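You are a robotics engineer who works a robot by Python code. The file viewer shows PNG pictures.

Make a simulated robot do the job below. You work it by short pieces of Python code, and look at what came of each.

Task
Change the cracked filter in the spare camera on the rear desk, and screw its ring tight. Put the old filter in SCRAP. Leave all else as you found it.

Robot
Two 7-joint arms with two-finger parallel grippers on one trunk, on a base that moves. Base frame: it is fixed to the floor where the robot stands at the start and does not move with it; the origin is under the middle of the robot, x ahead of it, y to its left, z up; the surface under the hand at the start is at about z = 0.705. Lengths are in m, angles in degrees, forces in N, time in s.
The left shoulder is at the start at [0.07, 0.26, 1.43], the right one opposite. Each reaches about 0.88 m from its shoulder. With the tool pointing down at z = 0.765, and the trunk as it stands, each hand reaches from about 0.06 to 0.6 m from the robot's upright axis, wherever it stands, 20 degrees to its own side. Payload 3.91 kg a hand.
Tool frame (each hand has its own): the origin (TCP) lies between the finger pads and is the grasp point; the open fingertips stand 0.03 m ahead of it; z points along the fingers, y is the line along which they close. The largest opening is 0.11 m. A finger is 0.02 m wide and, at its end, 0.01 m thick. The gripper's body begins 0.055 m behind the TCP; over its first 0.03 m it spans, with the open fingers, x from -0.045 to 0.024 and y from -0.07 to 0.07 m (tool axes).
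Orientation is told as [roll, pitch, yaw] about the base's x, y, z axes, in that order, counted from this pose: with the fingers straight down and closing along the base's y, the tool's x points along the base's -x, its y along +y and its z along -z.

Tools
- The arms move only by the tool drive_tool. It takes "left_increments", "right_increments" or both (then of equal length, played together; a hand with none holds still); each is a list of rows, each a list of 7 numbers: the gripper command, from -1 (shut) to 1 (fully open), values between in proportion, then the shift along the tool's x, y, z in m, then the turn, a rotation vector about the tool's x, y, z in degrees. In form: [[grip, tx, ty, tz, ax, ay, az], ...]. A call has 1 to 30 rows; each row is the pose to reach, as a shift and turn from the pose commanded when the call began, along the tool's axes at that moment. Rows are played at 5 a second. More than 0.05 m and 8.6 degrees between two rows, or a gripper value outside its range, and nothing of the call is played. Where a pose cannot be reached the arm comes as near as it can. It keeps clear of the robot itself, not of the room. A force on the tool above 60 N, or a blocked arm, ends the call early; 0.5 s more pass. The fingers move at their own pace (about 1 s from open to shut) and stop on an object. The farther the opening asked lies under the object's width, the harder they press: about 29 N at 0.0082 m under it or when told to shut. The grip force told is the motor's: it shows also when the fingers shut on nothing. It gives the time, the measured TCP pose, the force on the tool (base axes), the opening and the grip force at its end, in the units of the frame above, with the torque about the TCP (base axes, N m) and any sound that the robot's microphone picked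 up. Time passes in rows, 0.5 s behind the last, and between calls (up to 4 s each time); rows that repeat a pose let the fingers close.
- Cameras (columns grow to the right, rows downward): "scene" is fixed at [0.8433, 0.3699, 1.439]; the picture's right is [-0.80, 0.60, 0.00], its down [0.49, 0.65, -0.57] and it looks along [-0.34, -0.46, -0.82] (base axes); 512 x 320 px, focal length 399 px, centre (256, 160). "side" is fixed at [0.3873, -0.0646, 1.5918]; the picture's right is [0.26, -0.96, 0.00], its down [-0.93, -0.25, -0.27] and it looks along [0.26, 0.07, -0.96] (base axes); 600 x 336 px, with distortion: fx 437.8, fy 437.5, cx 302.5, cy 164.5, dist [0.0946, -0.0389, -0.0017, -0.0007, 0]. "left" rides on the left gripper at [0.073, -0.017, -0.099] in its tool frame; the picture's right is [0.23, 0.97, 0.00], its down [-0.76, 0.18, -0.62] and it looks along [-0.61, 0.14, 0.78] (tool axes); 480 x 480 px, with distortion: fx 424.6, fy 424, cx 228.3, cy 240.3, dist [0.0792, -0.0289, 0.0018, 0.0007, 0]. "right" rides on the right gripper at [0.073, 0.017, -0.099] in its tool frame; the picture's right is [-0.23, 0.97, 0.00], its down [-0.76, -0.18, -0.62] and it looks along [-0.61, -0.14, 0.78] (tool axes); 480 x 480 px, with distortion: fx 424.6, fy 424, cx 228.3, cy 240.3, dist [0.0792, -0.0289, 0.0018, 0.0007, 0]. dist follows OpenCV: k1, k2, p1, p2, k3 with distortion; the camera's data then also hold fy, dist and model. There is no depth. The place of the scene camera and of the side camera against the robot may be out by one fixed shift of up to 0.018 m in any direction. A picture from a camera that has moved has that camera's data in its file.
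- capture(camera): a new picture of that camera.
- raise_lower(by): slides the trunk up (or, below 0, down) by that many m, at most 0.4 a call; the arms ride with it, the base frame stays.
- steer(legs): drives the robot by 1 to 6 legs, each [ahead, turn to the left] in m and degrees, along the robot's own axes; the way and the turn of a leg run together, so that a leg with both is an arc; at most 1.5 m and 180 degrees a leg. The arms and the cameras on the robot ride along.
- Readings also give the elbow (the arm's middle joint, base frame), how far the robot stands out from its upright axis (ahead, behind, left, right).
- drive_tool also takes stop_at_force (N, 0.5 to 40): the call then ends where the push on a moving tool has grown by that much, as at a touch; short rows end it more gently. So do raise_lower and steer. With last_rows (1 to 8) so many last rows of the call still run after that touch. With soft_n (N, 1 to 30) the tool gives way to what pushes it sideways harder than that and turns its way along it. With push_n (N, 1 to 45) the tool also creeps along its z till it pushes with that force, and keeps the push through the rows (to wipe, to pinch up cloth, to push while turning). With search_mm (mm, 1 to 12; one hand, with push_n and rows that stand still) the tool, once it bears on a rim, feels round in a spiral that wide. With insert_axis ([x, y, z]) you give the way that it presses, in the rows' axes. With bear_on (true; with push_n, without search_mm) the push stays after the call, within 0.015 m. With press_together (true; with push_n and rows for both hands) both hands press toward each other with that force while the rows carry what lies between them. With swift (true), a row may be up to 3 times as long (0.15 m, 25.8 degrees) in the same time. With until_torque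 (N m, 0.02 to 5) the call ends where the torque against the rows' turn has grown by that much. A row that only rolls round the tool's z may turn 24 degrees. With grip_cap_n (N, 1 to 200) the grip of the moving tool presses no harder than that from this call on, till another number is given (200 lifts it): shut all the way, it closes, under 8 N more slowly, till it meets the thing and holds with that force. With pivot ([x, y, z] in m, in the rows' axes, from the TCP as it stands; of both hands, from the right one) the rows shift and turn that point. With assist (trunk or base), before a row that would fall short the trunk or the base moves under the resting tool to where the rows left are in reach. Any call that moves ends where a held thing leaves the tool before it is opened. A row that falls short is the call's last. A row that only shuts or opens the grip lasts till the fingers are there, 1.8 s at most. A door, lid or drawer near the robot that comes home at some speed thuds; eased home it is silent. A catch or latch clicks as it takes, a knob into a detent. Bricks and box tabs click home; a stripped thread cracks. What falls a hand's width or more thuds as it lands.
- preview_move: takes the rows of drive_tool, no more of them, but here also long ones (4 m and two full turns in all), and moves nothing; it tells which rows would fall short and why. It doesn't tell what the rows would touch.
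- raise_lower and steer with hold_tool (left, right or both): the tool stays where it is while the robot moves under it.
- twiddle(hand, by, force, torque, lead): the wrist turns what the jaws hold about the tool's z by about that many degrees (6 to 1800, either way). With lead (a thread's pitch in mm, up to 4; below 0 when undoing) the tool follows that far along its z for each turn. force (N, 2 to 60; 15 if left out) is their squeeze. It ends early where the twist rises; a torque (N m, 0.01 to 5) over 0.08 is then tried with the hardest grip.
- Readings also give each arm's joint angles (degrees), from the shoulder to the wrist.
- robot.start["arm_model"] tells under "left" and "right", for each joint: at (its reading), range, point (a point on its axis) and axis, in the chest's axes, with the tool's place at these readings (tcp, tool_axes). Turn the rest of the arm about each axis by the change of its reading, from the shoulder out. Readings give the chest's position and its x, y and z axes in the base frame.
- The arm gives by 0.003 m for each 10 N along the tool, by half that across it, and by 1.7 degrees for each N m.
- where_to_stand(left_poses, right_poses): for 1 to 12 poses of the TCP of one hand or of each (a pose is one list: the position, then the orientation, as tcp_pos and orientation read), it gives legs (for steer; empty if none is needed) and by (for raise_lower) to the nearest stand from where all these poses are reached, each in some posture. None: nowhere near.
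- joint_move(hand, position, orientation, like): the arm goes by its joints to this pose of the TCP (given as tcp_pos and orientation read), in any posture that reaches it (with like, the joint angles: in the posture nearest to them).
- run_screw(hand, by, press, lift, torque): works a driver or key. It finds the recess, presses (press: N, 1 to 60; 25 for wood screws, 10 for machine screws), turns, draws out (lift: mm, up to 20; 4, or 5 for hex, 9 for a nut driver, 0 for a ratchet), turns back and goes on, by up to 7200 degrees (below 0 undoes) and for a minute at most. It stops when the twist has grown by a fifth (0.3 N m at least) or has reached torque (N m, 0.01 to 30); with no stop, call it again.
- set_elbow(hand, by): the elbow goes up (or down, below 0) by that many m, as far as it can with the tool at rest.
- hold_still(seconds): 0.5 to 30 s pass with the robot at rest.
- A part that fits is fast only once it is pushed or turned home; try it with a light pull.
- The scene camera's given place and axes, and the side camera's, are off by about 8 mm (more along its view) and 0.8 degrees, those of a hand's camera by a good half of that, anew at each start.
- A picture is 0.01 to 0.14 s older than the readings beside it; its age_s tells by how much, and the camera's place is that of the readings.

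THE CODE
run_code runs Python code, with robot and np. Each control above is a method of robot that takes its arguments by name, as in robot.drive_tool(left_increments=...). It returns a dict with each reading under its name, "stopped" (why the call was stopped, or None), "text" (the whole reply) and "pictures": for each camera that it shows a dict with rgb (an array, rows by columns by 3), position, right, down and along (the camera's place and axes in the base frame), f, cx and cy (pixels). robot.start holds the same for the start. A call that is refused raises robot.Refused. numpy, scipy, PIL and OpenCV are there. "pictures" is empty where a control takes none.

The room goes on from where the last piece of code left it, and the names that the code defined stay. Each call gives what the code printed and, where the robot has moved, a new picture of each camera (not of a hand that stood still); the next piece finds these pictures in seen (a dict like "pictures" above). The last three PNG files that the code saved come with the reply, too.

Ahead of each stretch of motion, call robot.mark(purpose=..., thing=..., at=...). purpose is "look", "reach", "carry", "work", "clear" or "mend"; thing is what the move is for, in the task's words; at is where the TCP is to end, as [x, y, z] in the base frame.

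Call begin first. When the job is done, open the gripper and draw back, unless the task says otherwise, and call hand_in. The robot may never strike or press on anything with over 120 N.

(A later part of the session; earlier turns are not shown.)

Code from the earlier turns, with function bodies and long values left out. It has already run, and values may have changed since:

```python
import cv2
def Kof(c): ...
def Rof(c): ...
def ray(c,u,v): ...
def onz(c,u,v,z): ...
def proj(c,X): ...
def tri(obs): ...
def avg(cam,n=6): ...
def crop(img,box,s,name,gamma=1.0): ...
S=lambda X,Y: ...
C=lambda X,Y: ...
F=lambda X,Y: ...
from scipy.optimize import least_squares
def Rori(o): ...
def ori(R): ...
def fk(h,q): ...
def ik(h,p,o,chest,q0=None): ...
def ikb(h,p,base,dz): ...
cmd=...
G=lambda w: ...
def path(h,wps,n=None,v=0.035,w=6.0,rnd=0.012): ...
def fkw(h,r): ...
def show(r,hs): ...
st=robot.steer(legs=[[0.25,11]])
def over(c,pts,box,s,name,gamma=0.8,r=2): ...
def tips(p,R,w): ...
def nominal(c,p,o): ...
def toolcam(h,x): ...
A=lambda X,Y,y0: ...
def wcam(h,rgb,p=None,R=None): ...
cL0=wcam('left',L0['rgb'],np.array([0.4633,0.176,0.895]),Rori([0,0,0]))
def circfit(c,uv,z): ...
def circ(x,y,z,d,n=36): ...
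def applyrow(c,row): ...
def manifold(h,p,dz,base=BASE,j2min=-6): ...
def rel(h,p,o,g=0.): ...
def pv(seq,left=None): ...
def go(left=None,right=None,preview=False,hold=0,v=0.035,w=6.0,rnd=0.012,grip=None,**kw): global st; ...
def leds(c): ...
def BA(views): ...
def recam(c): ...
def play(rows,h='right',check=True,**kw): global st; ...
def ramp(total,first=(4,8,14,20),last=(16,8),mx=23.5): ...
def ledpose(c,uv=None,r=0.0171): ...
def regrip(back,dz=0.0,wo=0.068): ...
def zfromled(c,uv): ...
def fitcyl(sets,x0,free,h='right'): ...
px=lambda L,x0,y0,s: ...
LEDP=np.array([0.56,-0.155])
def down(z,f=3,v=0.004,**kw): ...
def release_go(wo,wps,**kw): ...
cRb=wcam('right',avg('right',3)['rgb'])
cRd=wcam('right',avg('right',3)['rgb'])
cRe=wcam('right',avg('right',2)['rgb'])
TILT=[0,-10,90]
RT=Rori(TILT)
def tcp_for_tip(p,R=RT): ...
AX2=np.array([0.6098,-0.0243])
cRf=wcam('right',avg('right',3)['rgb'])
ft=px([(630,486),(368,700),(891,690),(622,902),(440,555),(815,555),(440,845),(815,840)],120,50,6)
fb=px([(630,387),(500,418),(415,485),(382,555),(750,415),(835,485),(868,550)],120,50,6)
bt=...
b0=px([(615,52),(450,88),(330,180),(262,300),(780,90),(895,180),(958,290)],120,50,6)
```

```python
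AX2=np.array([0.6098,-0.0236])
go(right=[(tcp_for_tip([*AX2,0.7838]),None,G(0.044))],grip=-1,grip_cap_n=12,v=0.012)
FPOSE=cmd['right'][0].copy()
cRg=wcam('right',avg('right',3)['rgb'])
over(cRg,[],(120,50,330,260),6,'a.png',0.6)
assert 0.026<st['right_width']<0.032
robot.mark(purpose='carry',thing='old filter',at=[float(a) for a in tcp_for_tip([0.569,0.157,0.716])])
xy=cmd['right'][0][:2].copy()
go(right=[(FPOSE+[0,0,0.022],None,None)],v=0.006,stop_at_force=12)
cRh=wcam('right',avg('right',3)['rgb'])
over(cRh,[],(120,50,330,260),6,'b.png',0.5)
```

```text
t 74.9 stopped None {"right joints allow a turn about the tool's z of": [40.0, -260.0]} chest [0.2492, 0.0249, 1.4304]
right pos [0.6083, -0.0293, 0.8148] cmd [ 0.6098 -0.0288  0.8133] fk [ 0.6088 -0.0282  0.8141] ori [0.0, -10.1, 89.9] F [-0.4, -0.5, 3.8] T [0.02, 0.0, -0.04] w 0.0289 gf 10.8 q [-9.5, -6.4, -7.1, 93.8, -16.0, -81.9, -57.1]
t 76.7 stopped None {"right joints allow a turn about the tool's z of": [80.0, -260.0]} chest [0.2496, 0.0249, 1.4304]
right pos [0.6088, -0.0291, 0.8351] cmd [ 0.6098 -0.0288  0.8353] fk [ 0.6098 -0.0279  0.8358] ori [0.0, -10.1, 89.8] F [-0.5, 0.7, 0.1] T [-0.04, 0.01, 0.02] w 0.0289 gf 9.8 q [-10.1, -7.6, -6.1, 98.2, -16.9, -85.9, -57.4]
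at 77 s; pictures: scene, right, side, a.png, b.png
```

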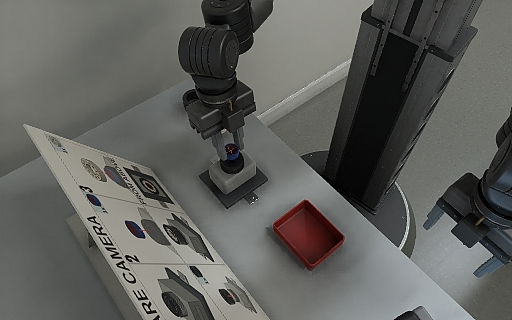

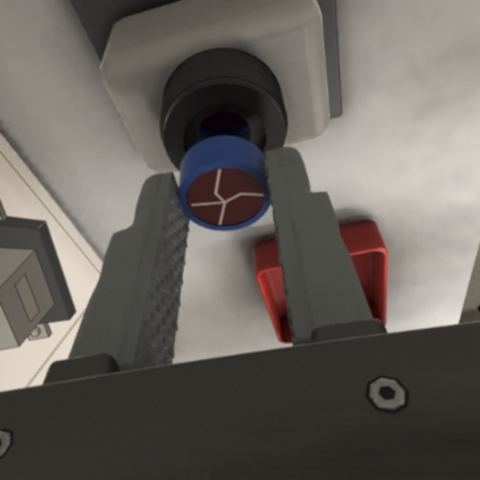

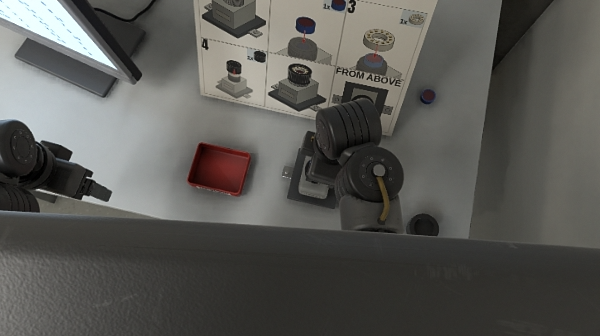

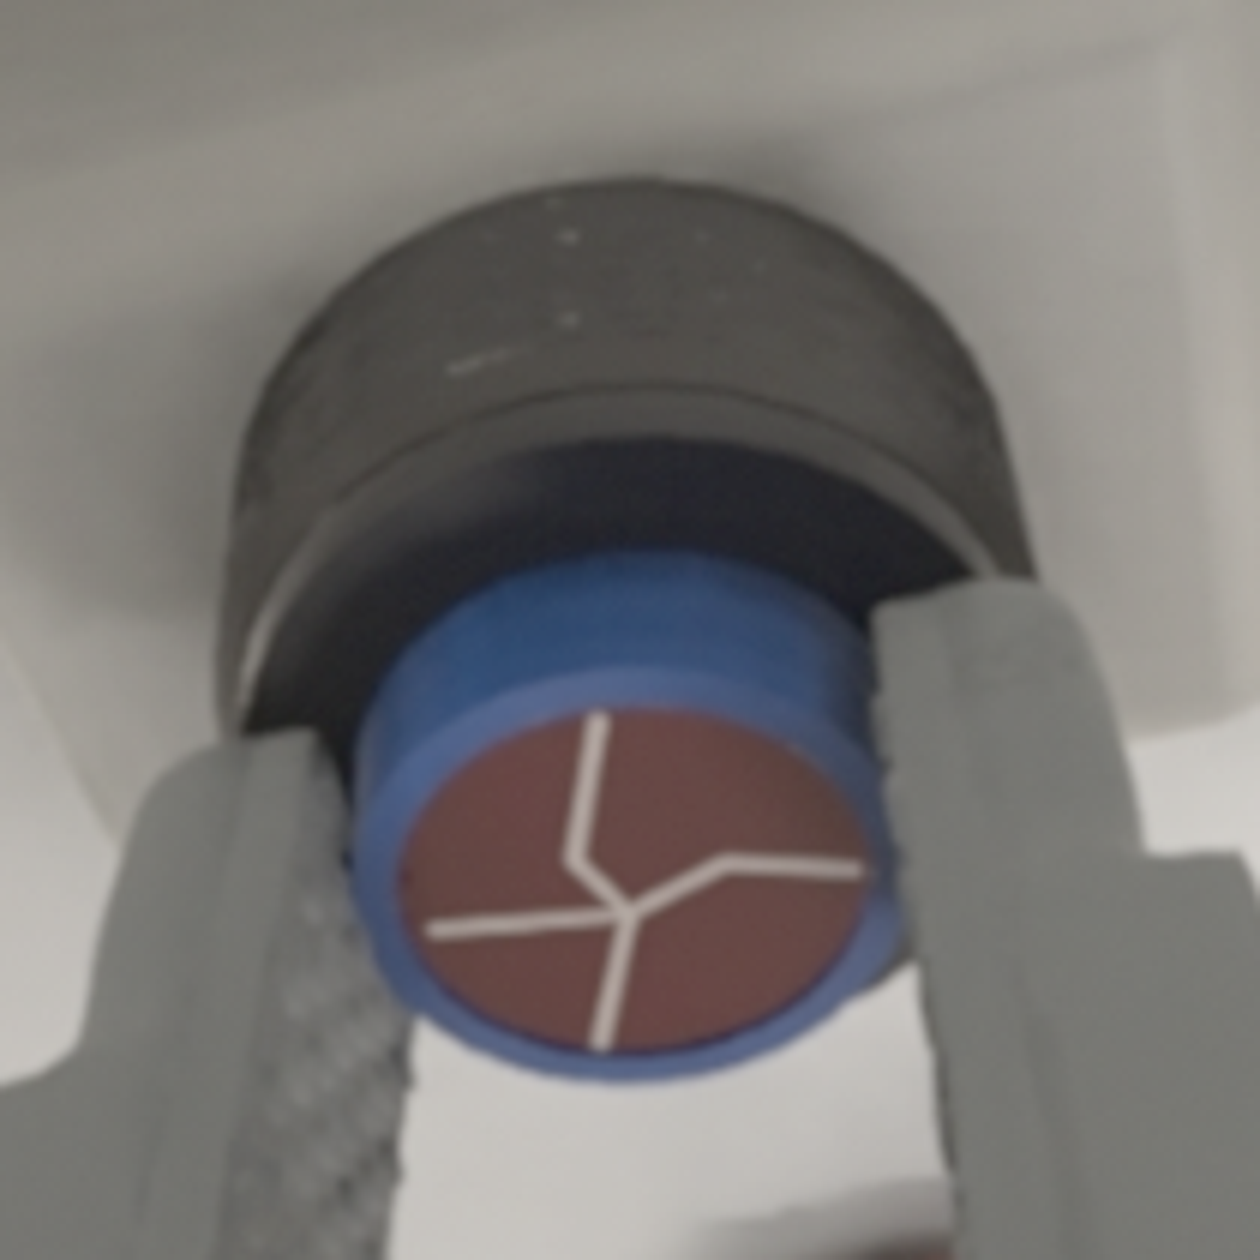

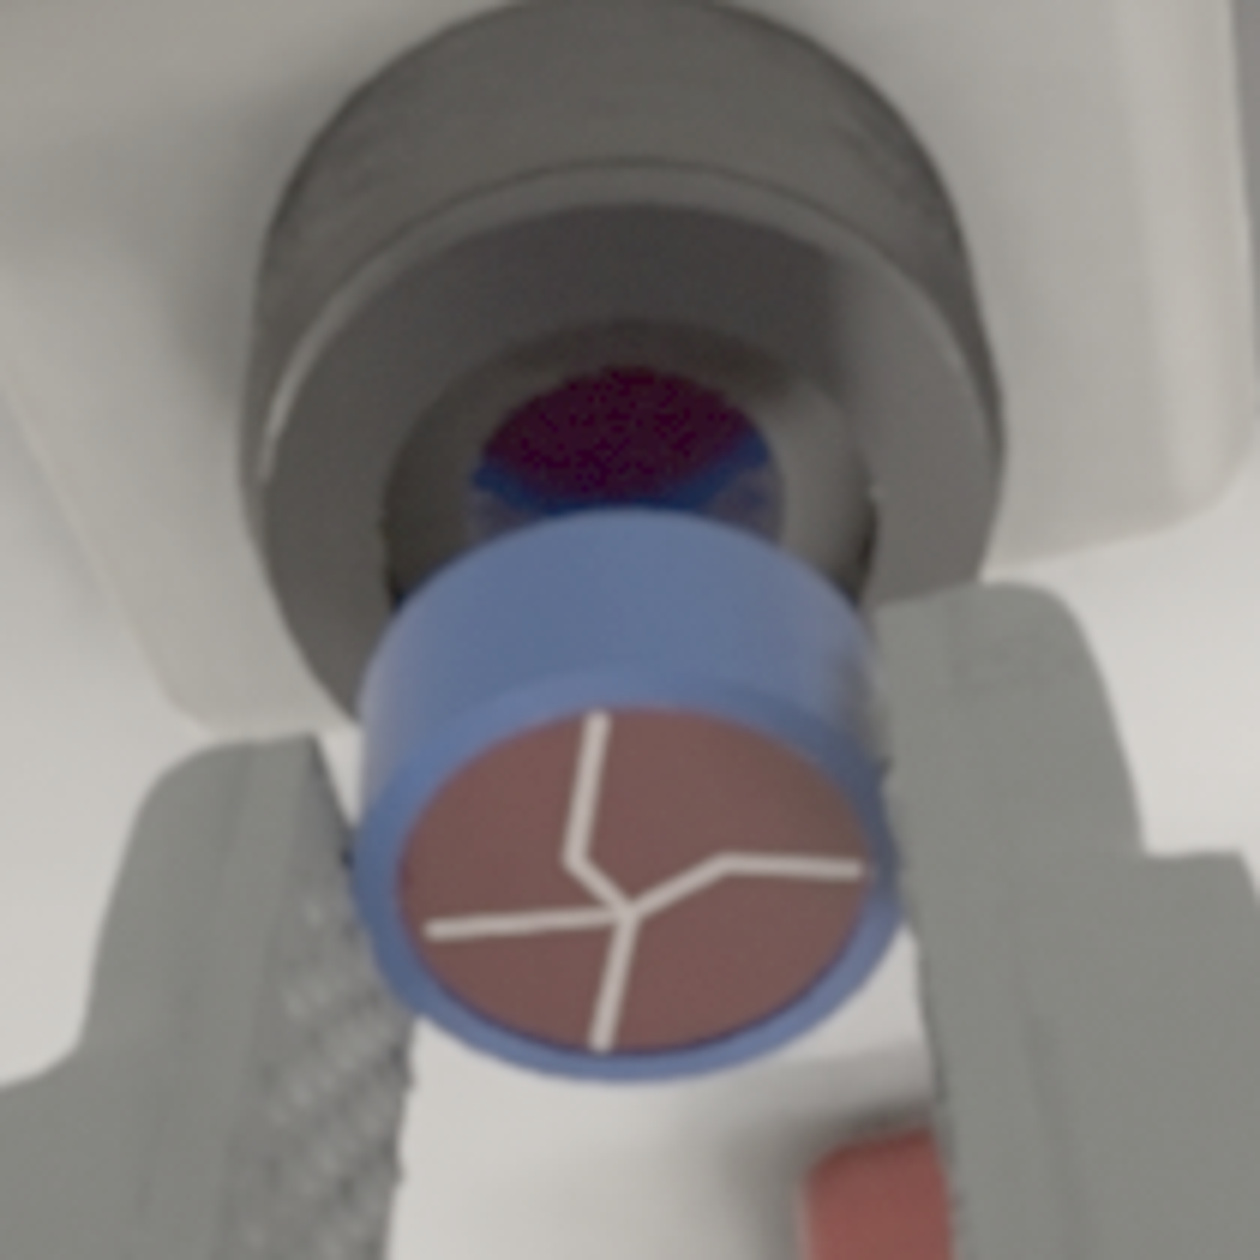

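```python
TR=np.array([0.569,0.152])
go(right=[([0.595,0.04,0.838],None,None),([*TR,0.80],None,None),([*TR,0.753],None,None)],rnd=0.008)
down(0.736,f=2.5)
cRi=wcam('right',avg('right',2)['rgb'])
```

```text
t 79.7 stopped None {"right joints allow a turn about the tool's z of": [0.0, -270.0]} chest [0.2493, 0.0252, 1.4302]
right pos [0.567, 0.151, 0.7549] cmd [0.569 0.152 0.753] fk [0.5685 0.1525 0.7543] ori [0.0, -10.1, 89.8] F [-0.7, -0.5, 0.2] T [-0.01, -0.01, 0.01] w 0.0289 gf 10.5 q [9.8, -7.4, -47.3, 59.8, -16.1, -62.2, -16.1]
t 81.3 stopped stopped in row 6 (right hand): the force on the tool changed by as much as was asked; the commanded pose now lies on the row's line, as far along as the tool got {"right joints allow a turn about the tool's z of": [0.0, -270.0], 'stopped in row 6 (right hand)': "the force on the tool changed by as much as was asked; the commanded pose now lies on the row's line, as far along as the tool got"} chest [0.2491, 0.0238, 1.4311]
right pos [0.5674, 0.1517, 0.7453] cmd [0.5674 0.1516 0.7453] fk [0.5674 0.1515 0.7452] ori [0.0, -10.0, 89.9] F [0.3, -0.4, -0.4] T [-0.01, -0.03, -0.03] w 0.0289 gf 10.8 q [11.5, -7.4, -49.6, 56.3, -17.6, -59.3, -12.8]
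at 81 s; pictures: scene, right, side
```

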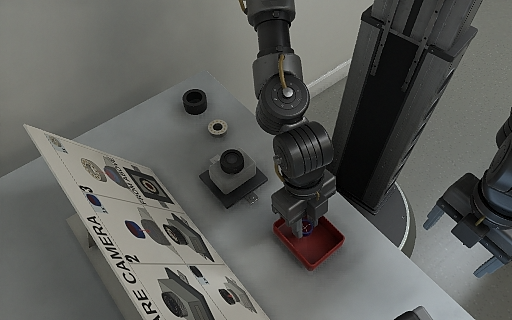

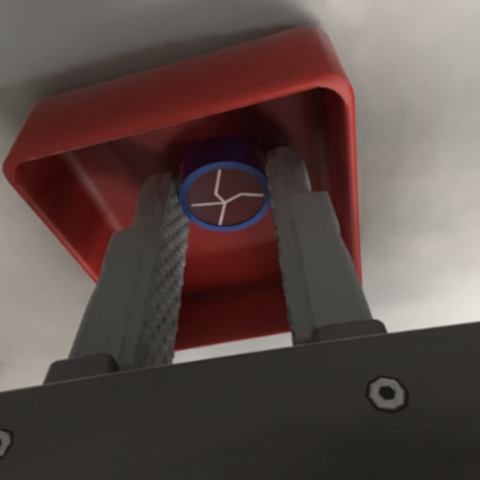

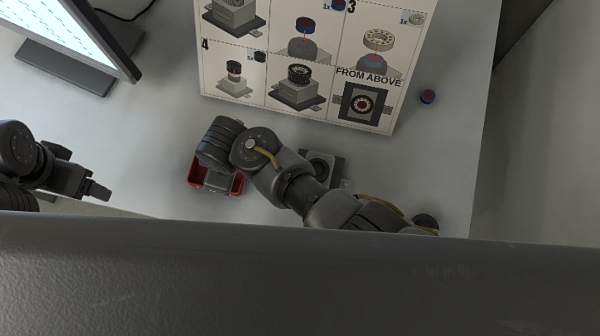

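```python
NF=np.array([0.845,-0.209])
robot.mark(purpose='reach',thing='new filter',at=[0.844,-0.214,0.742])
release_go(0.040,[([*TR,0.80],None,None),([0.585,0.06,0.842],None,None),([0.62,-0.10,0.842],None,None),([0.69,-0.235,0.83],None,G(0.05)),([0.815,-0.25,0.82],None,None)],rnd=0.012,v=0.04)
print(st['right_elbow'])
cRj=wcam('right',avg('right',3)['rgb'])
over(cRj,circ(*NF,.718,.03,16),(0,0,480,400),3,'a.png',0.7)
```

```text
t 87.4 stopped None {"right joints allow a turn about the tool's z of": [360.0, -230.0]} chest [0.2494, 0.0233, 1.431]
right pos [0.8148, -0.2511, 0.8178] cmd [ 0.815 -0.25   0.82 ] fk [ 0.8139 -0.2513  0.8185] ori [0.1, -10.1, 89.9] F [-0.1, -0.7, -0.2] T [-0.02, 0.03, 0.01] w 0.0499 gf 0.0 q [39.5, 35.4, -58.9, 50.5, -59.0, -16.8, 7.1]
[0.6219, -0.3721, 1.1914]
at 87 s; pictures: scene, right, side, a.png
```

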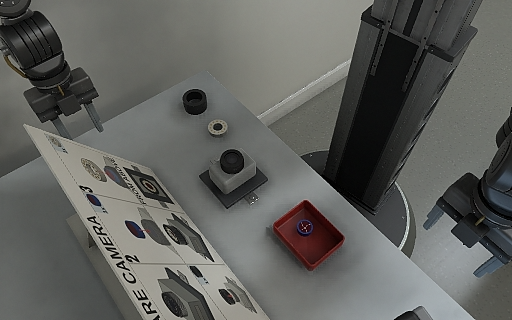

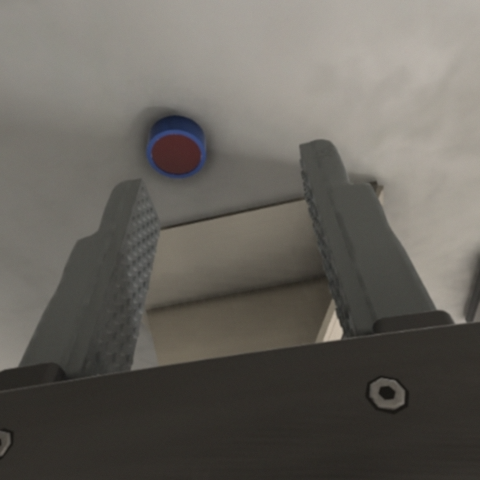

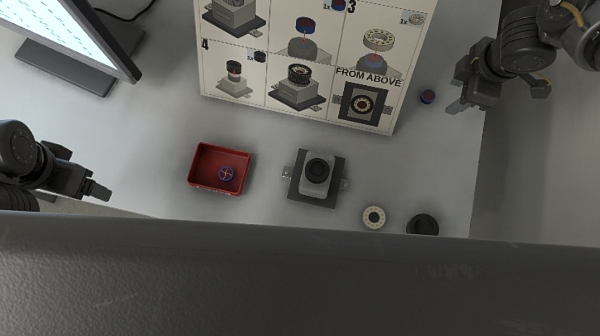

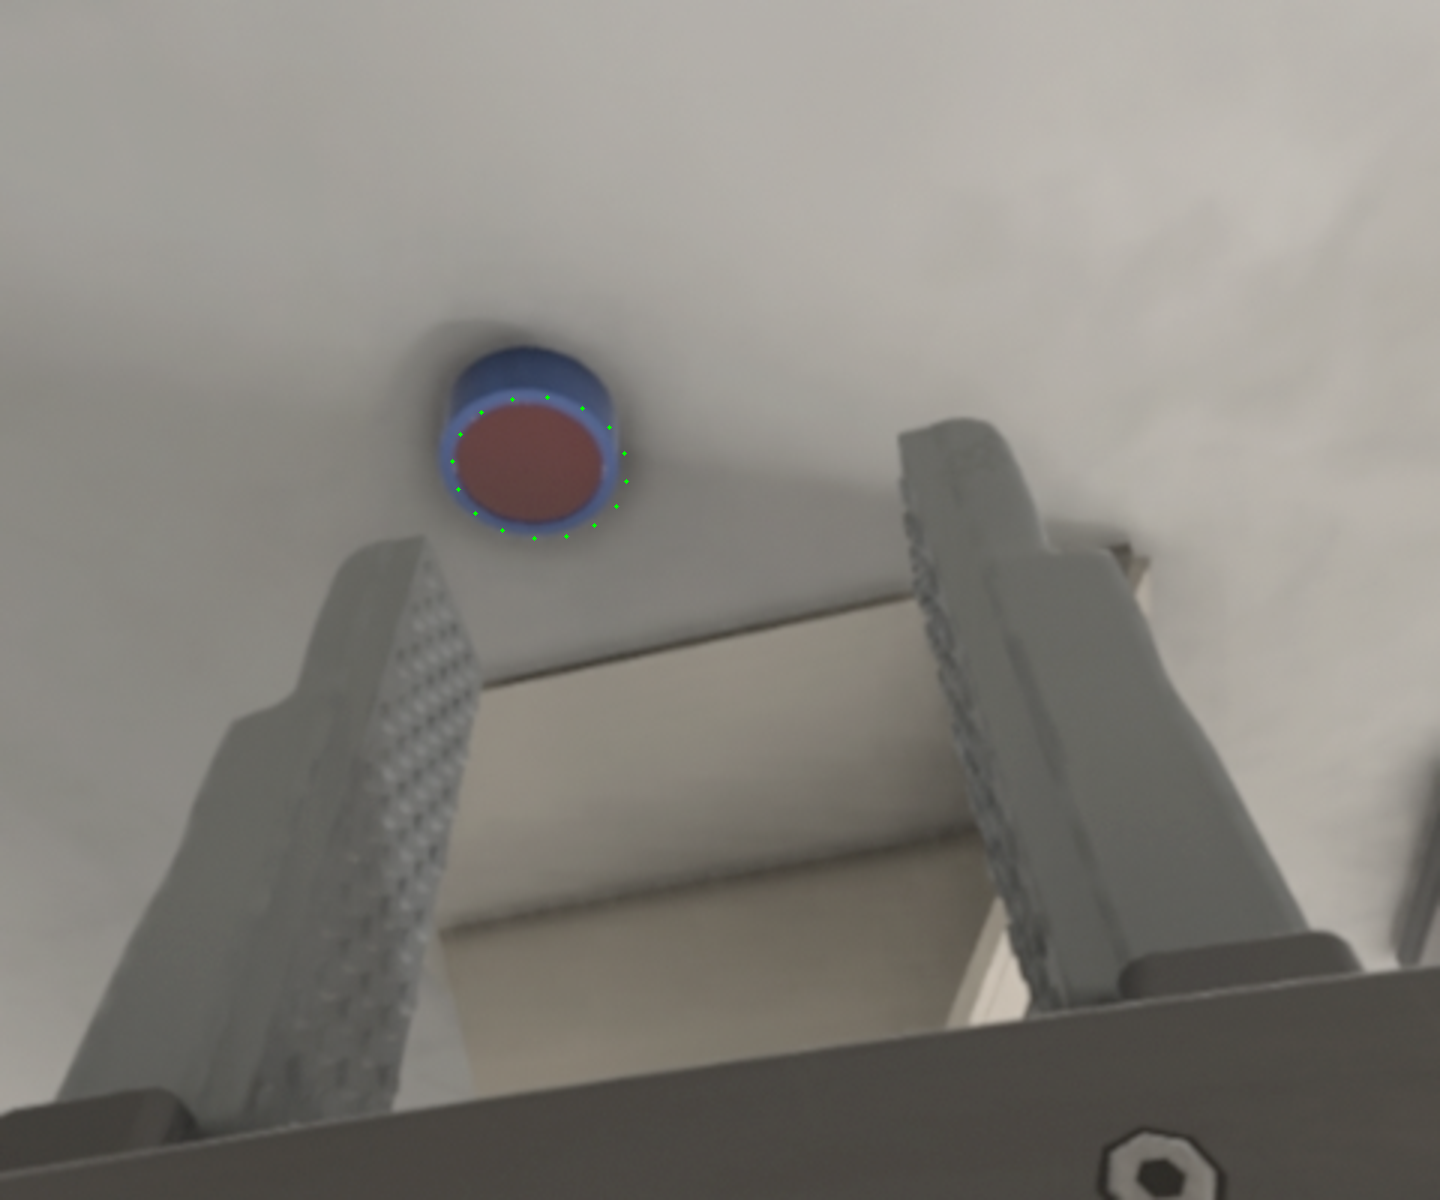

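```python
def glass(c,roi=None):
    im=cv2.GaussianBlur(c['rgb'].astype(np.float32),(0,0),0.6);d=im[...,0]-im[...,2];m=((d>6)&(im[...,0]>1.35*im[...,1])).astype(np.uint8)
    m=cv2.morphologyEx(m,cv2.MORPH_CLOSE,np.ones((7,7),np.uint8))
    n,l,s,ce=cv2.connectedComponentsWithStats(m);i=1+np.argmin([np.linalg.norm(ce[k]-roi)+(1000 if s[k,4]<300 else 0) for k in range(1,n)])
    from scipy.ndimage import map_coordinates as mc
    out=[]
    for a in np.linspace(0,2*np.pi,48,endpoint=False):
        t=np.arange(8,60,.1);u=ce[i][0]+t*np.cos(a);v=ce[i][1]+t*np.sin(a);p=mc(d/(im.sum(2)+1),[v,u],order=1)
        k=np.argmax(p<-0.05)
        if k>0:out.append((u[k],v[k]))
    return out
print(circfit(cRf,glass(cRf,(225,168)),.7915),circfit(cRg,glass(cRg,(225,196)),.7915))
print(circfit(cRj,glass(cRj,(176,154)),.719),circfit(cRj,glass(cRj,(176,154)),.721))
NF=circfit(cRj,glass(cRj,(176,154)),.720)[0]
go(right=[(tcp_for_tip([*NF,0.732]),None,None),(tcp_for_tip([*NF,0.712]),None,None)],preview=True)
```

```text
(array([ 0.6096, -0.024 ]), np.float64(0.0252), np.float64(8e-05)) (array([ 0.6094, -0.0257]), np.float64(0.0248), np.float64(0.00013))
(array([ 0.8461, -0.2113]), np.float64(0.025), np.float64(6e-05)) (array([ 0.8456, -0.2127]), np.float64(0.0247), np.float64(6e-05))
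right hand would fall short: row 5 (row 5: joint 3 at its end (1 is at the shoulder); short by 0.005 m and 0.0 degrees; the last pose is in reach with the trunk moved by -0.1 m; with assist the robot looks for a place from which the rows are in reach)
at 87 s; pictures: scene, side
```

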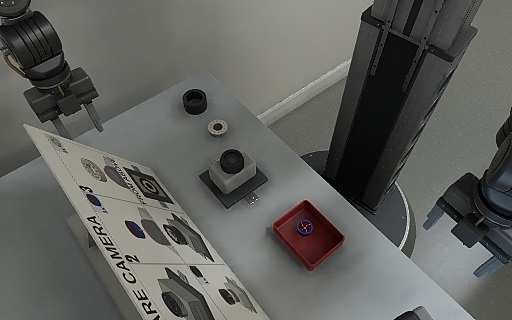

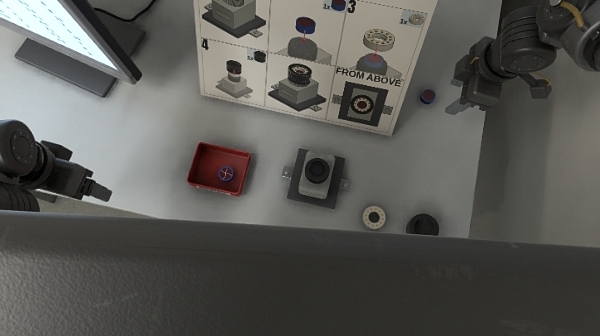

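```python
st=robot.raise_lower(by=-0.035)
for h in cmd: cmd[h][0]=cmd[h][0]-[0,0,0.035]
show(st,['right','left'])
NF=np.array([0.846,-0.2117])
go(right=[(tcp_for_tip([*NF,0.731]),None,None)],v=0.025)
cRk=wcam('right',avg('right',3)['rgb'])
g=glass(cRk,(225,168))
for z in(.717,.719,.721):print(z,circfit(cRk,g,z))
def gpose(c,roi,D=0.025):
    g=glass(c,roi);p,d,e=circfit(c,g,c['tp'][2]-0.03)
    X=np.array([onz(c,u,v,c['tp'][2]-0.03) for u,v in g])[:,:2];d=2*np.mean(np.linalg.norm(X-p,axis=1))
    W=c['position']+(np.r_[p,c['tp'][2]-0.03]-c['position'])*D/d
    return W,W-c['tp'],e
print(gpose(cRf,(225,168)),gpose(cRg,(225,196)),gpose(cRh,(225,196)),gpose(cRk,(225,168)),sep='\n')
```

```text
t 88.6 stopped None {} chest [0.2475, 0.0234, 1.3951]
right pos [0.8136, -0.2492, 0.784] cmd [ 0.815 -0.25   0.785] fk [ 0.8128 -0.251   0.7836] ori [0.0, -10.1, 89.9] F [0.1, -0.5, 0.3] T [0.01, 0.0, 0.0] w 0.0499 gf 0.0 q [39.9, 35.6, -60.0, 50.8, -58.7, -16.2, 7.9]
left pos [0.4549, 0.3588, 0.8333] cmd [0.45  0.36  0.835] fk [0.4543 0.3573 0.8339] ori [-0.2, -0.1, -0.9] F [0.1, 0.1, -0.3] T [-0.02, -0.01, 0.01] w 0.085 gf 0.1 q [-21.7, -2.9, 7.0, 116.0, 2.1, -94.0, -21.7]
t 90.5 stopped None {"right joints allow a turn about the tool's z of": [360.0, -230.0]} chest [0.2479, 0.0232, 1.3951]
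right pos [0.844, -0.2187, 0.7597] cmd [ 0.846  -0.2169  0.7605] fk [ 0.8429 -0.2186  0.759 ] ori [0.1, -10.1, 89.9] F [-0.2, -0.2, -0.1] T [-0.02, 0.0, -0.03] w 0.0499 gf 0.0 q [46.2, 23.1, -64.5, 25.6, -55.1, -9.5, -1.8]
0.717 (array([ 0.8458, -0.2111]), np.float64(0.0254), np.float64(9e-05))
0.719 (array([ 0.8455, -0.2126]), np.float64(0.025), np.float64(9e-05))
0.721 (array([ 0.8453, -0.2141]), np.float64(0.0246), np.float64(8e-05))
(array([ 0.6094, -0.0247,  0.7923]), array([-0.0004,  0.0048, -0.0392]), np.float64(7e-05))
(array([ 0.6095, -0.0251,  0.7908]), array([-0.0003,  0.0037, -0.0225]), np.float64(0.00014))
(array([ 0.6095, -0.0251,  0.8129]), array([-0.0003,  0.0037, -0.0224]), np.float64(0.00014))
(array([ 0.8456, -0.2125,  0.7189]), array([-0.0004,  0.0044, -0.0417]), np.float64(8e-05))
at 91 s; pictures: scene, right, left, side
```

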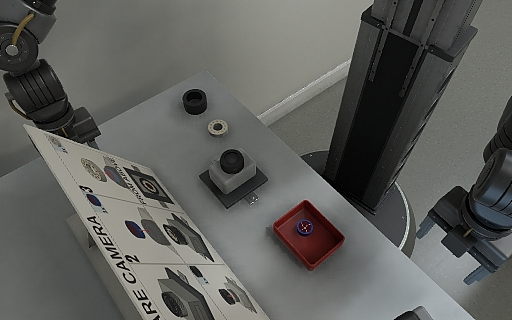

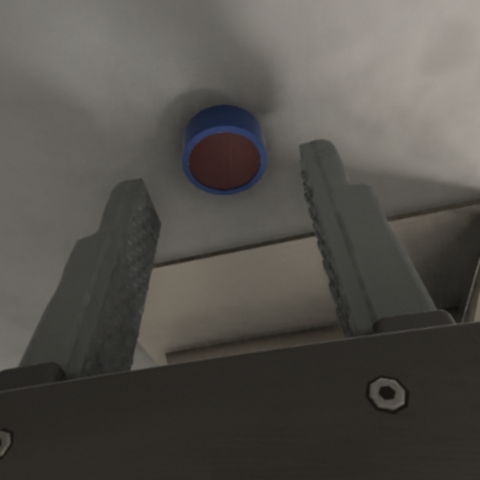

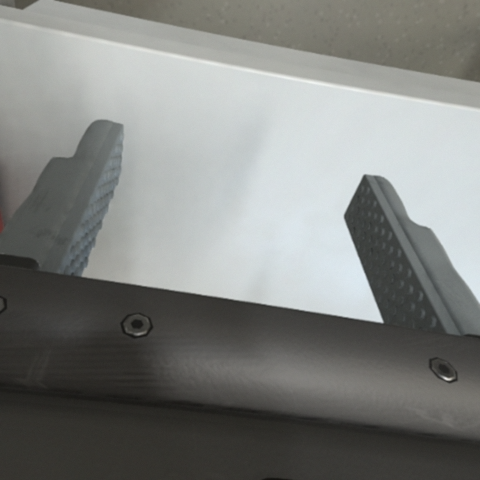

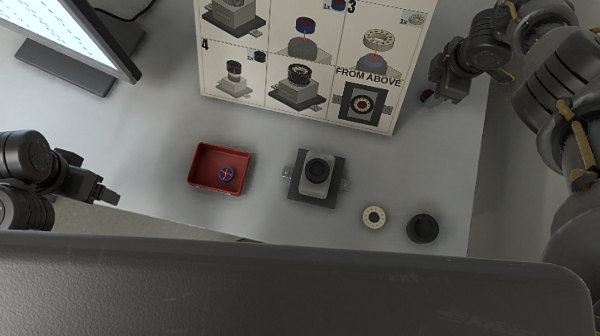

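```python
p=cmd['right'][0]+[-0.0001,-0.0002,-0.0179]
go(right=[(p,None,G(0.044))],grip=-1,grip_cap_n=13,v=0.012)
cRl=wcam('right',avg('right',3)['rgb']);print(gpose(cRl,(225,196)))
assert 0.026<st['right_width']<0.032
robot.mark(purpose='carry',thing='new filter',at=[float(a) for a in FPOSE])
go(right=[(p+[-0.003,-0.006,0.03],None,None),([0.78,-0.24,0.81],None,None),([0.67,-0.19,0.835],None,None),(FPOSE+[0,0,0.022],None,None)],rnd=0.01)
cRm=wcam('right',avg('right',3)['rgb']);print(gpose(cRm,(225,196)))
over(cRm,[],(120,40,330,250),6,'a.png',0.5)
a=cRm['rgb'].mean(2);b=cRh['rgb'].mean(2)
crop(np.stack([a,b,b],2).astype(np.uint8),(90,0,370,260),5,'b.png',0.5)
```

```text
t 92.9 stopped None {"right joints allow a turn about the tool's z of": [160.0, -230.0]} chest [0.2479, 0.0233, 1.3952]
right pos [0.8437, -0.2185, 0.7414] cmd [ 0.8459 -0.2171  0.7426] fk [ 0.8426 -0.2186  0.7413] ori [-0.2, -10.1, 89.9] F [-0.5, 0.1, 0.5] T [-0.02, 0.01, 0.01] w 0.0286 gf 11.6 q [49.5, 16.5, -88.3, 13.0, -48.5, 10.9, 7.7]
(array([ 0.8456, -0.2123,  0.7189]), array([-0.0003,  0.0048, -0.0238]), np.float64(0.00016))
t 96.3 stopped None {"right joints allow a turn about the tool's z of": [110.0, -260.0]} chest [0.248, 0.0234, 1.395]
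right pos [0.6097, -0.0287, 0.8343] cmd [ 0.6098 -0.0288  0.8353] fk [ 0.6078 -0.0292  0.8337] ori [0.2, -10.0, 89.8] F [-0.3, -0.2, -0.6] T [0.0, 0.04, 0.03] w 0.0286 gf 11.7 q [35.9, 26.6, -76.7, 100.1, -68.7, -45.2, 65.4]
(array([ 0.6094, -0.0236,  0.8111]), array([-0.0004,  0.0052, -0.0242]), np.float64(0.00014))
at 96 s; pictures: scene, right, side, a.png, b.png
```

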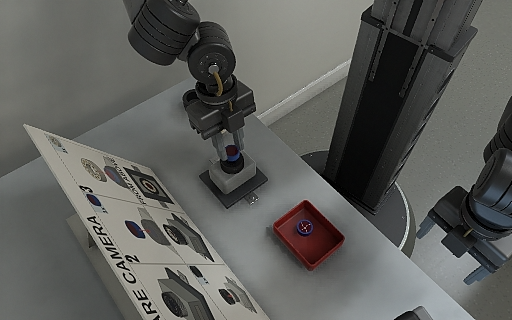

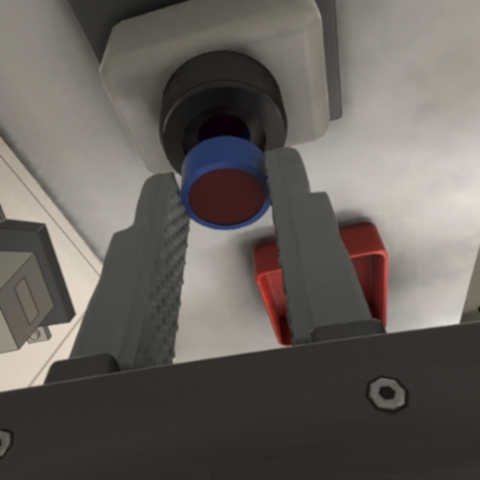

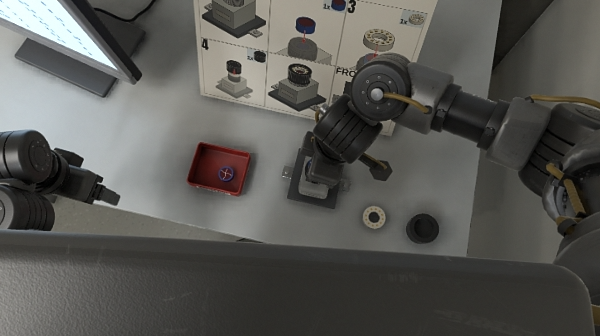

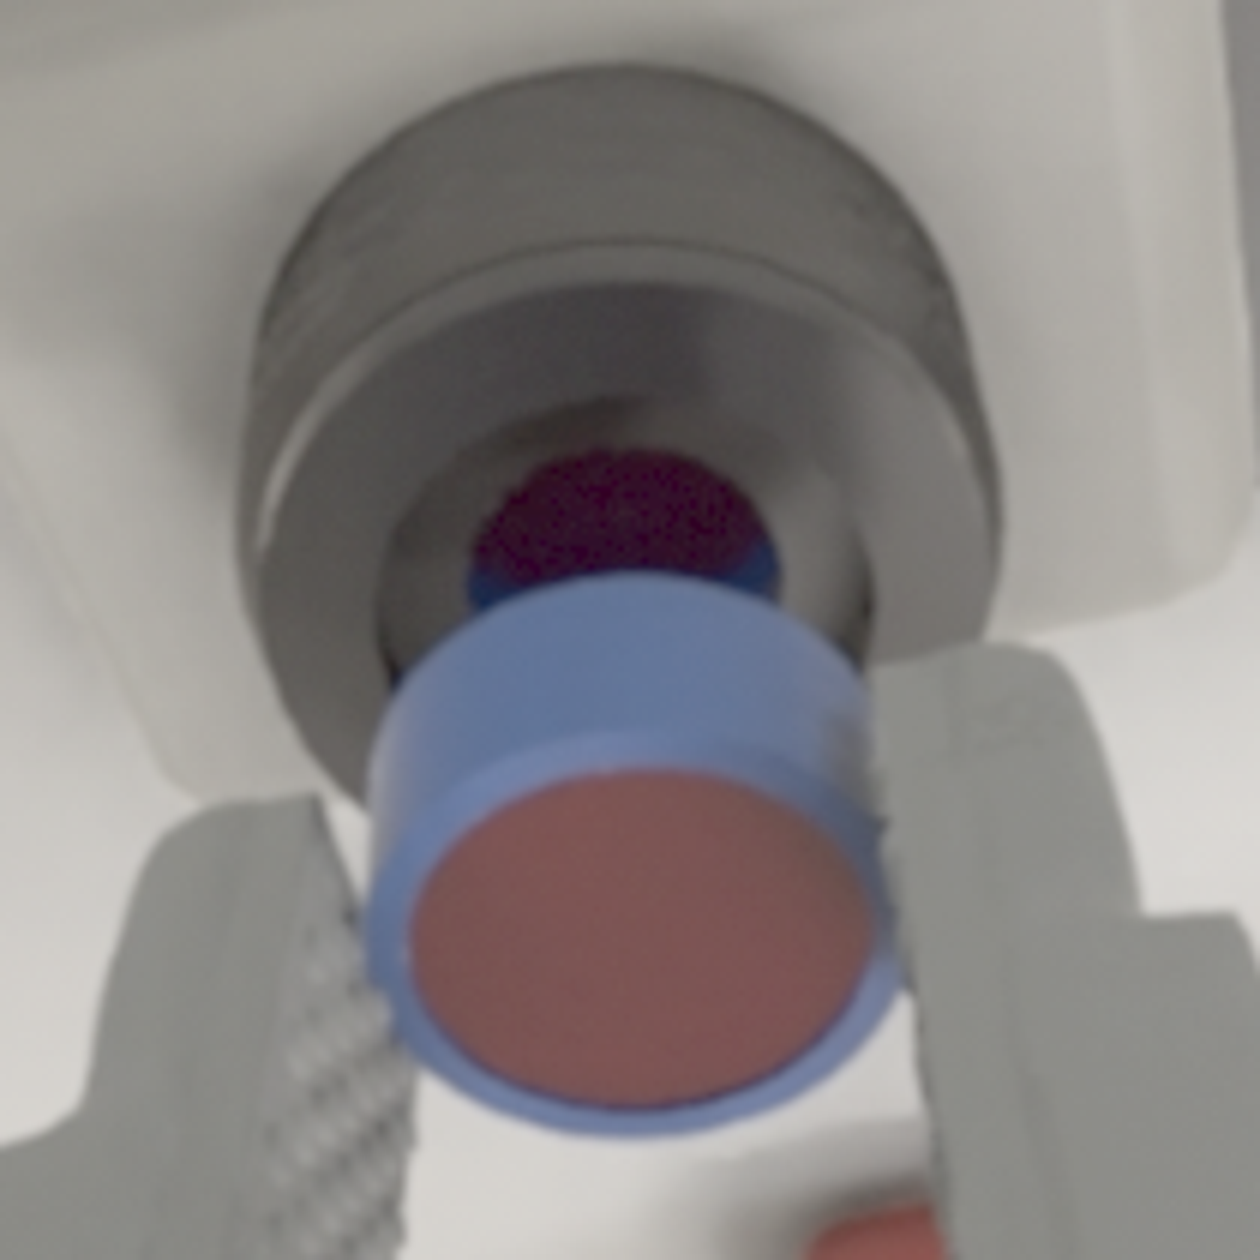

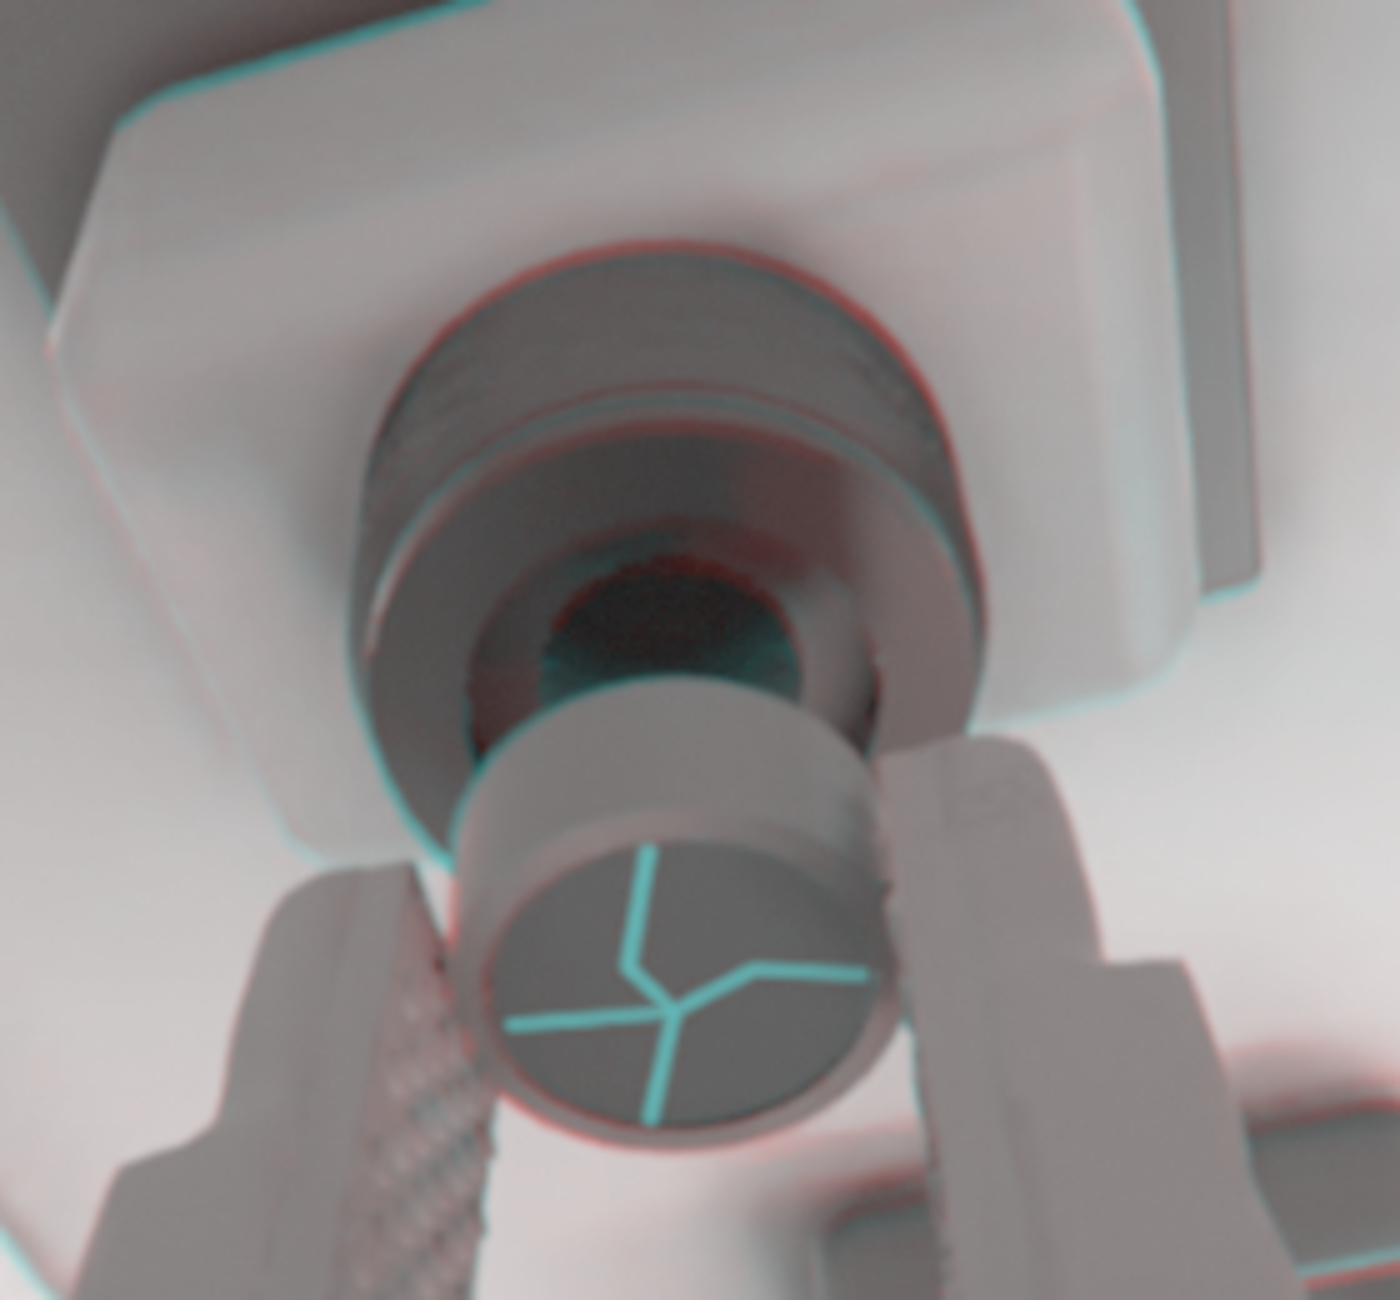

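```python
from scipy.ndimage import map_coordinates as mc
def edgefind(c,uv,nrm,rng=4.5,sign=1):
    g=cv2.GaussianBlur(c['rgb'].astype(np.float32).mean(2),(0,0),0.7);t=np.arange(-rng,rng,.05);tn=np.array([-nrm[1],nrm[0]])
    p=np.mean([mc(g,[uv[1]+t*nrm[1]+s*tn[1],uv[0]+t*nrm[0]+s*tn[0]],order=3) for s in(-1,0,1)],0)
    d=np.gradient(p)*sign;k=np.argmax(d);return uv+t[k]*nrm,d[k]*20
def barrel(c,guess,arcs):
    """arcs: (z, D, angles from the camera's side); fit the barrel's shift in 3D"""
    x=np.array([0,0,0.]);a0=np.arctan2(*(c['position'][:2]-guess)[::-1])
    for it in range(2):
        ob=[]
        for z,D,ang in arcs:
            for a in a0+np.radians(ang):
                pt=lambda a:np.r_[guess+D/2*np.array([np.cos(a),np.sin(a)]),z]+x
                u=proj(c,pt(a))[0];t=proj(c,pt(a+.01))[0]-u;n=np.array([t[1],-t[0]])/np.linalg.norm(t)
                if n@(u-proj(c,np.r_[guess,z])[0])<0:n=-n
                e,s=edgefind(c,u,n,rng=4.5 if it==0 else 2.5)
                if s>6:ob.append((z,D,ray(c,*e)))
        def f(x): return [(np.linalg.norm((o+r*(z+x[2]-o[2])/r[2])[:2]-guess-x[:2])-D/2)*1e3 for z,D,(o,r) in ob]
        s=least_squares(f,x,x_scale=.001,loss='soft_l1',f_scale=.1);x=s.x
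    return np.r_[guess,0]+x,len(ob),np.sqrt(np.mean(s.fun**2)).round(3)
arcs=[(.759,.0478,np.arange(-66,67,4.)),(.780,.0478,np.r_[np.arange(88,116,2.),-np.arange(88,116,2.)])]
for n_,c in(('f',cRf),('h',cRh),('m',cRm)):print(n_,barrel(c,AX2,arcs))
def filt(c,W):
    """fit the filter's outer rim (far arc of the top) and the glass together"""
    g=[ray(c,*p) for p in glass(c,proj(c,W)[0])]
    def f(x): return [(np.linalg.norm((o+r*(x[2]-o[2])/r[2])[:2]-x[:2])-.0125)*1e3 for o,r in g]
    return least_squares(f,W,x_scale=.001,loss='soft_l1',f_scale=.05).x
print(filt(cRf,gpose(cRf,(225,168))[0]),filt(cRh,gpose(cRh,(225,196))[0]),filt(cRm,gpose(cRm,(225,196))[0]))
```

```text
f (array([ 0.61  , -0.0221, -0.0032]), 62, np.float64(0.183))
h (array([ 0.6093, -0.0229, -0.0047]), 58, np.float64(0.176))
m (array([ 0.6096, -0.0225, -0.0034]), 57, np.float64(0.183))
[ 0.6094 -0.0246  0.7923] [ 0.6096 -0.0249  0.8126] [ 0.6095 -0.0234  0.8108]
at 96 s; pictures: none, as the robot has not moved
```

```python
go(right=[(FPOSE+[0.0004,-0.0010,0.013],None,None)],v=0.01)
down(0.811,f=4,v=0.003)
cRn=wcam('right',avg('right',3)['rgb'])
over(cRn,[],(120,50,330,260),6,'a.png',0.6)
print(gpose(cRn,(225,196)))
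```

```text
t 97.3 stopped None {"right joints allow a turn about the tool's z of": [120.0, -260.0]} chest [0.248, 0.0236, 1.395]
right pos [0.6088, -0.0296, 0.8246] cmd [ 0.6102 -0.0298  0.8263] fk [ 0.6068 -0.03    0.8247] ori [0.2, -10.0, 89.9] F [-0.5, 0.0, -0.6] T [-0.02, 0.0, -0.04] w 0.0286 gf 11.7 q [35.1, 26.7, -77.0, 98.7, -66.3, -45.2, 62.7]
t 98.8 stopped stopped in row 5 (right hand): the force on the tool changed by as much as was asked; the commanded pose now lies on the row's line, as far along as the tool got {"right joints allow a turn about the tool's z of": [130.0, -260.0], 'stopped in row 5 (right hand)': "the force on the tool changed by as much as was asked; the commanded pose now lies on the row's line, as far along as the tool got"} chest [0.2477, 0.0249, 1.3953]
right pos [0.6089, -0.0301, 0.82] cmd [ 0.6088 -0.0295  0.8201] fk [ 0.6086 -0.0288  0.8201] ori [0.2, -10.0, 89.8] F [-0.5, -0.3, 0.6] T [-0.02, 0.02, 0.0] w 0.0286 gf 12.0 q [34.8, 26.7, -77.0, 97.6, -64.9, -45.0, 61.0]
(array([ 0.6099, -0.0252,  0.7967]), array([-0.0003,  0.0046, -0.0234]), np.float64(0.00015))
at 99 s; pictures: scene, right, side, a.png
```

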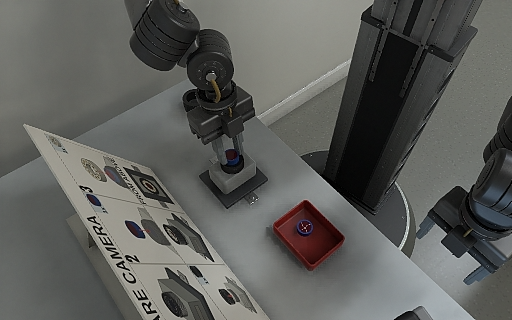

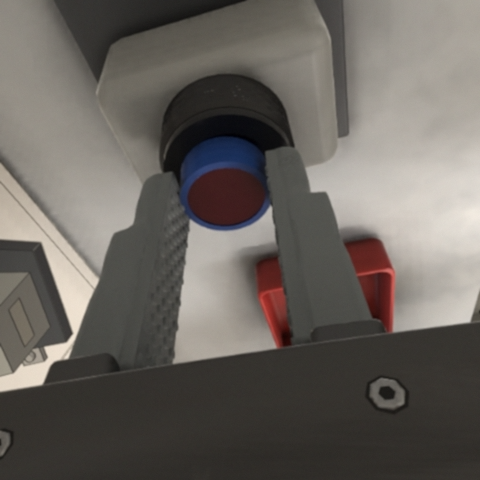

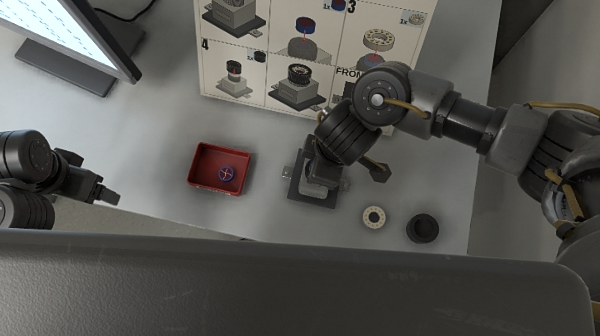

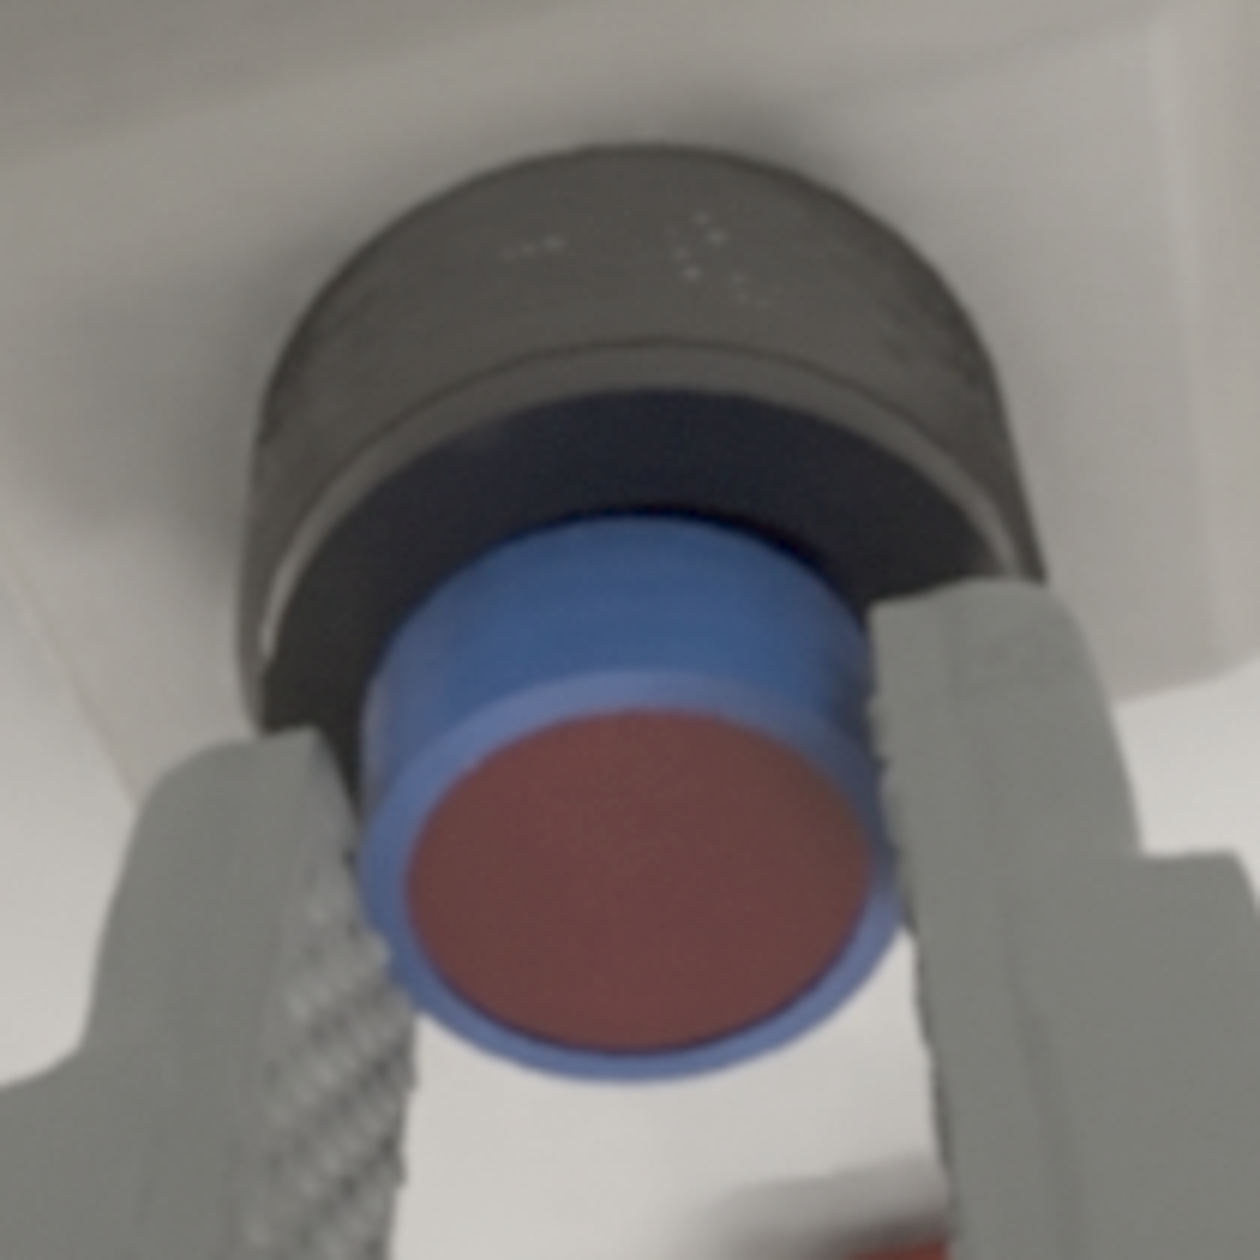

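```python
p=cmd['right'][0].copy()
go(right=[(p+[-0.0008,-0.0003,0.0],None,None),(p+[-0.0008,-0.0003,-0.008],None,None)],v=0.0015,rnd=0.0003,stop_at_force=4)
cmd['right'][0][:2]=p[:2]+[-0.0008,-0.0003]
cRn=wcam('right',avg('right',3)['rgb'])
over(cRn,[],(120,50,330,260),6,'a.png',0.6)
print(gpose(cRn,(225,196)))
```

```text
t 100.8 stopped stopped in row 7 (right hand): the force on the tool changed by as much as was asked; the commanded pose now lies on the row's line, as far along as the tool got {"right joints allow a turn about the tool's z of": [130.0, -260.0], 'stopped in row 7 (right hand)': "the force on the tool changed by as much as was asked; the commanded pose now lies on the row's line, as far along as the tool got"} chest [0.2475, 0.0247, 1.3953]
right pos [0.6085, -0.0302, 0.8165] cmd [ 0.6072 -0.0298  0.8161] fk [ 0.606  -0.0295  0.8157] ori [0.2, -10.0, 89.8] F [0.1, 0.2, 0.4] T [-0.01, 0.02, 0.0] w 0.0286 gf 11.6 q [34.3, 26.7, -77.2, 97.1, -63.9, -45.1, 60.0]
(array([ 0.6091, -0.0253,  0.7925]), array([-0.0003,  0.0048, -0.0236]), np.float64(0.00016))
at 101 s; pictures: scene, right, side, a.png
```

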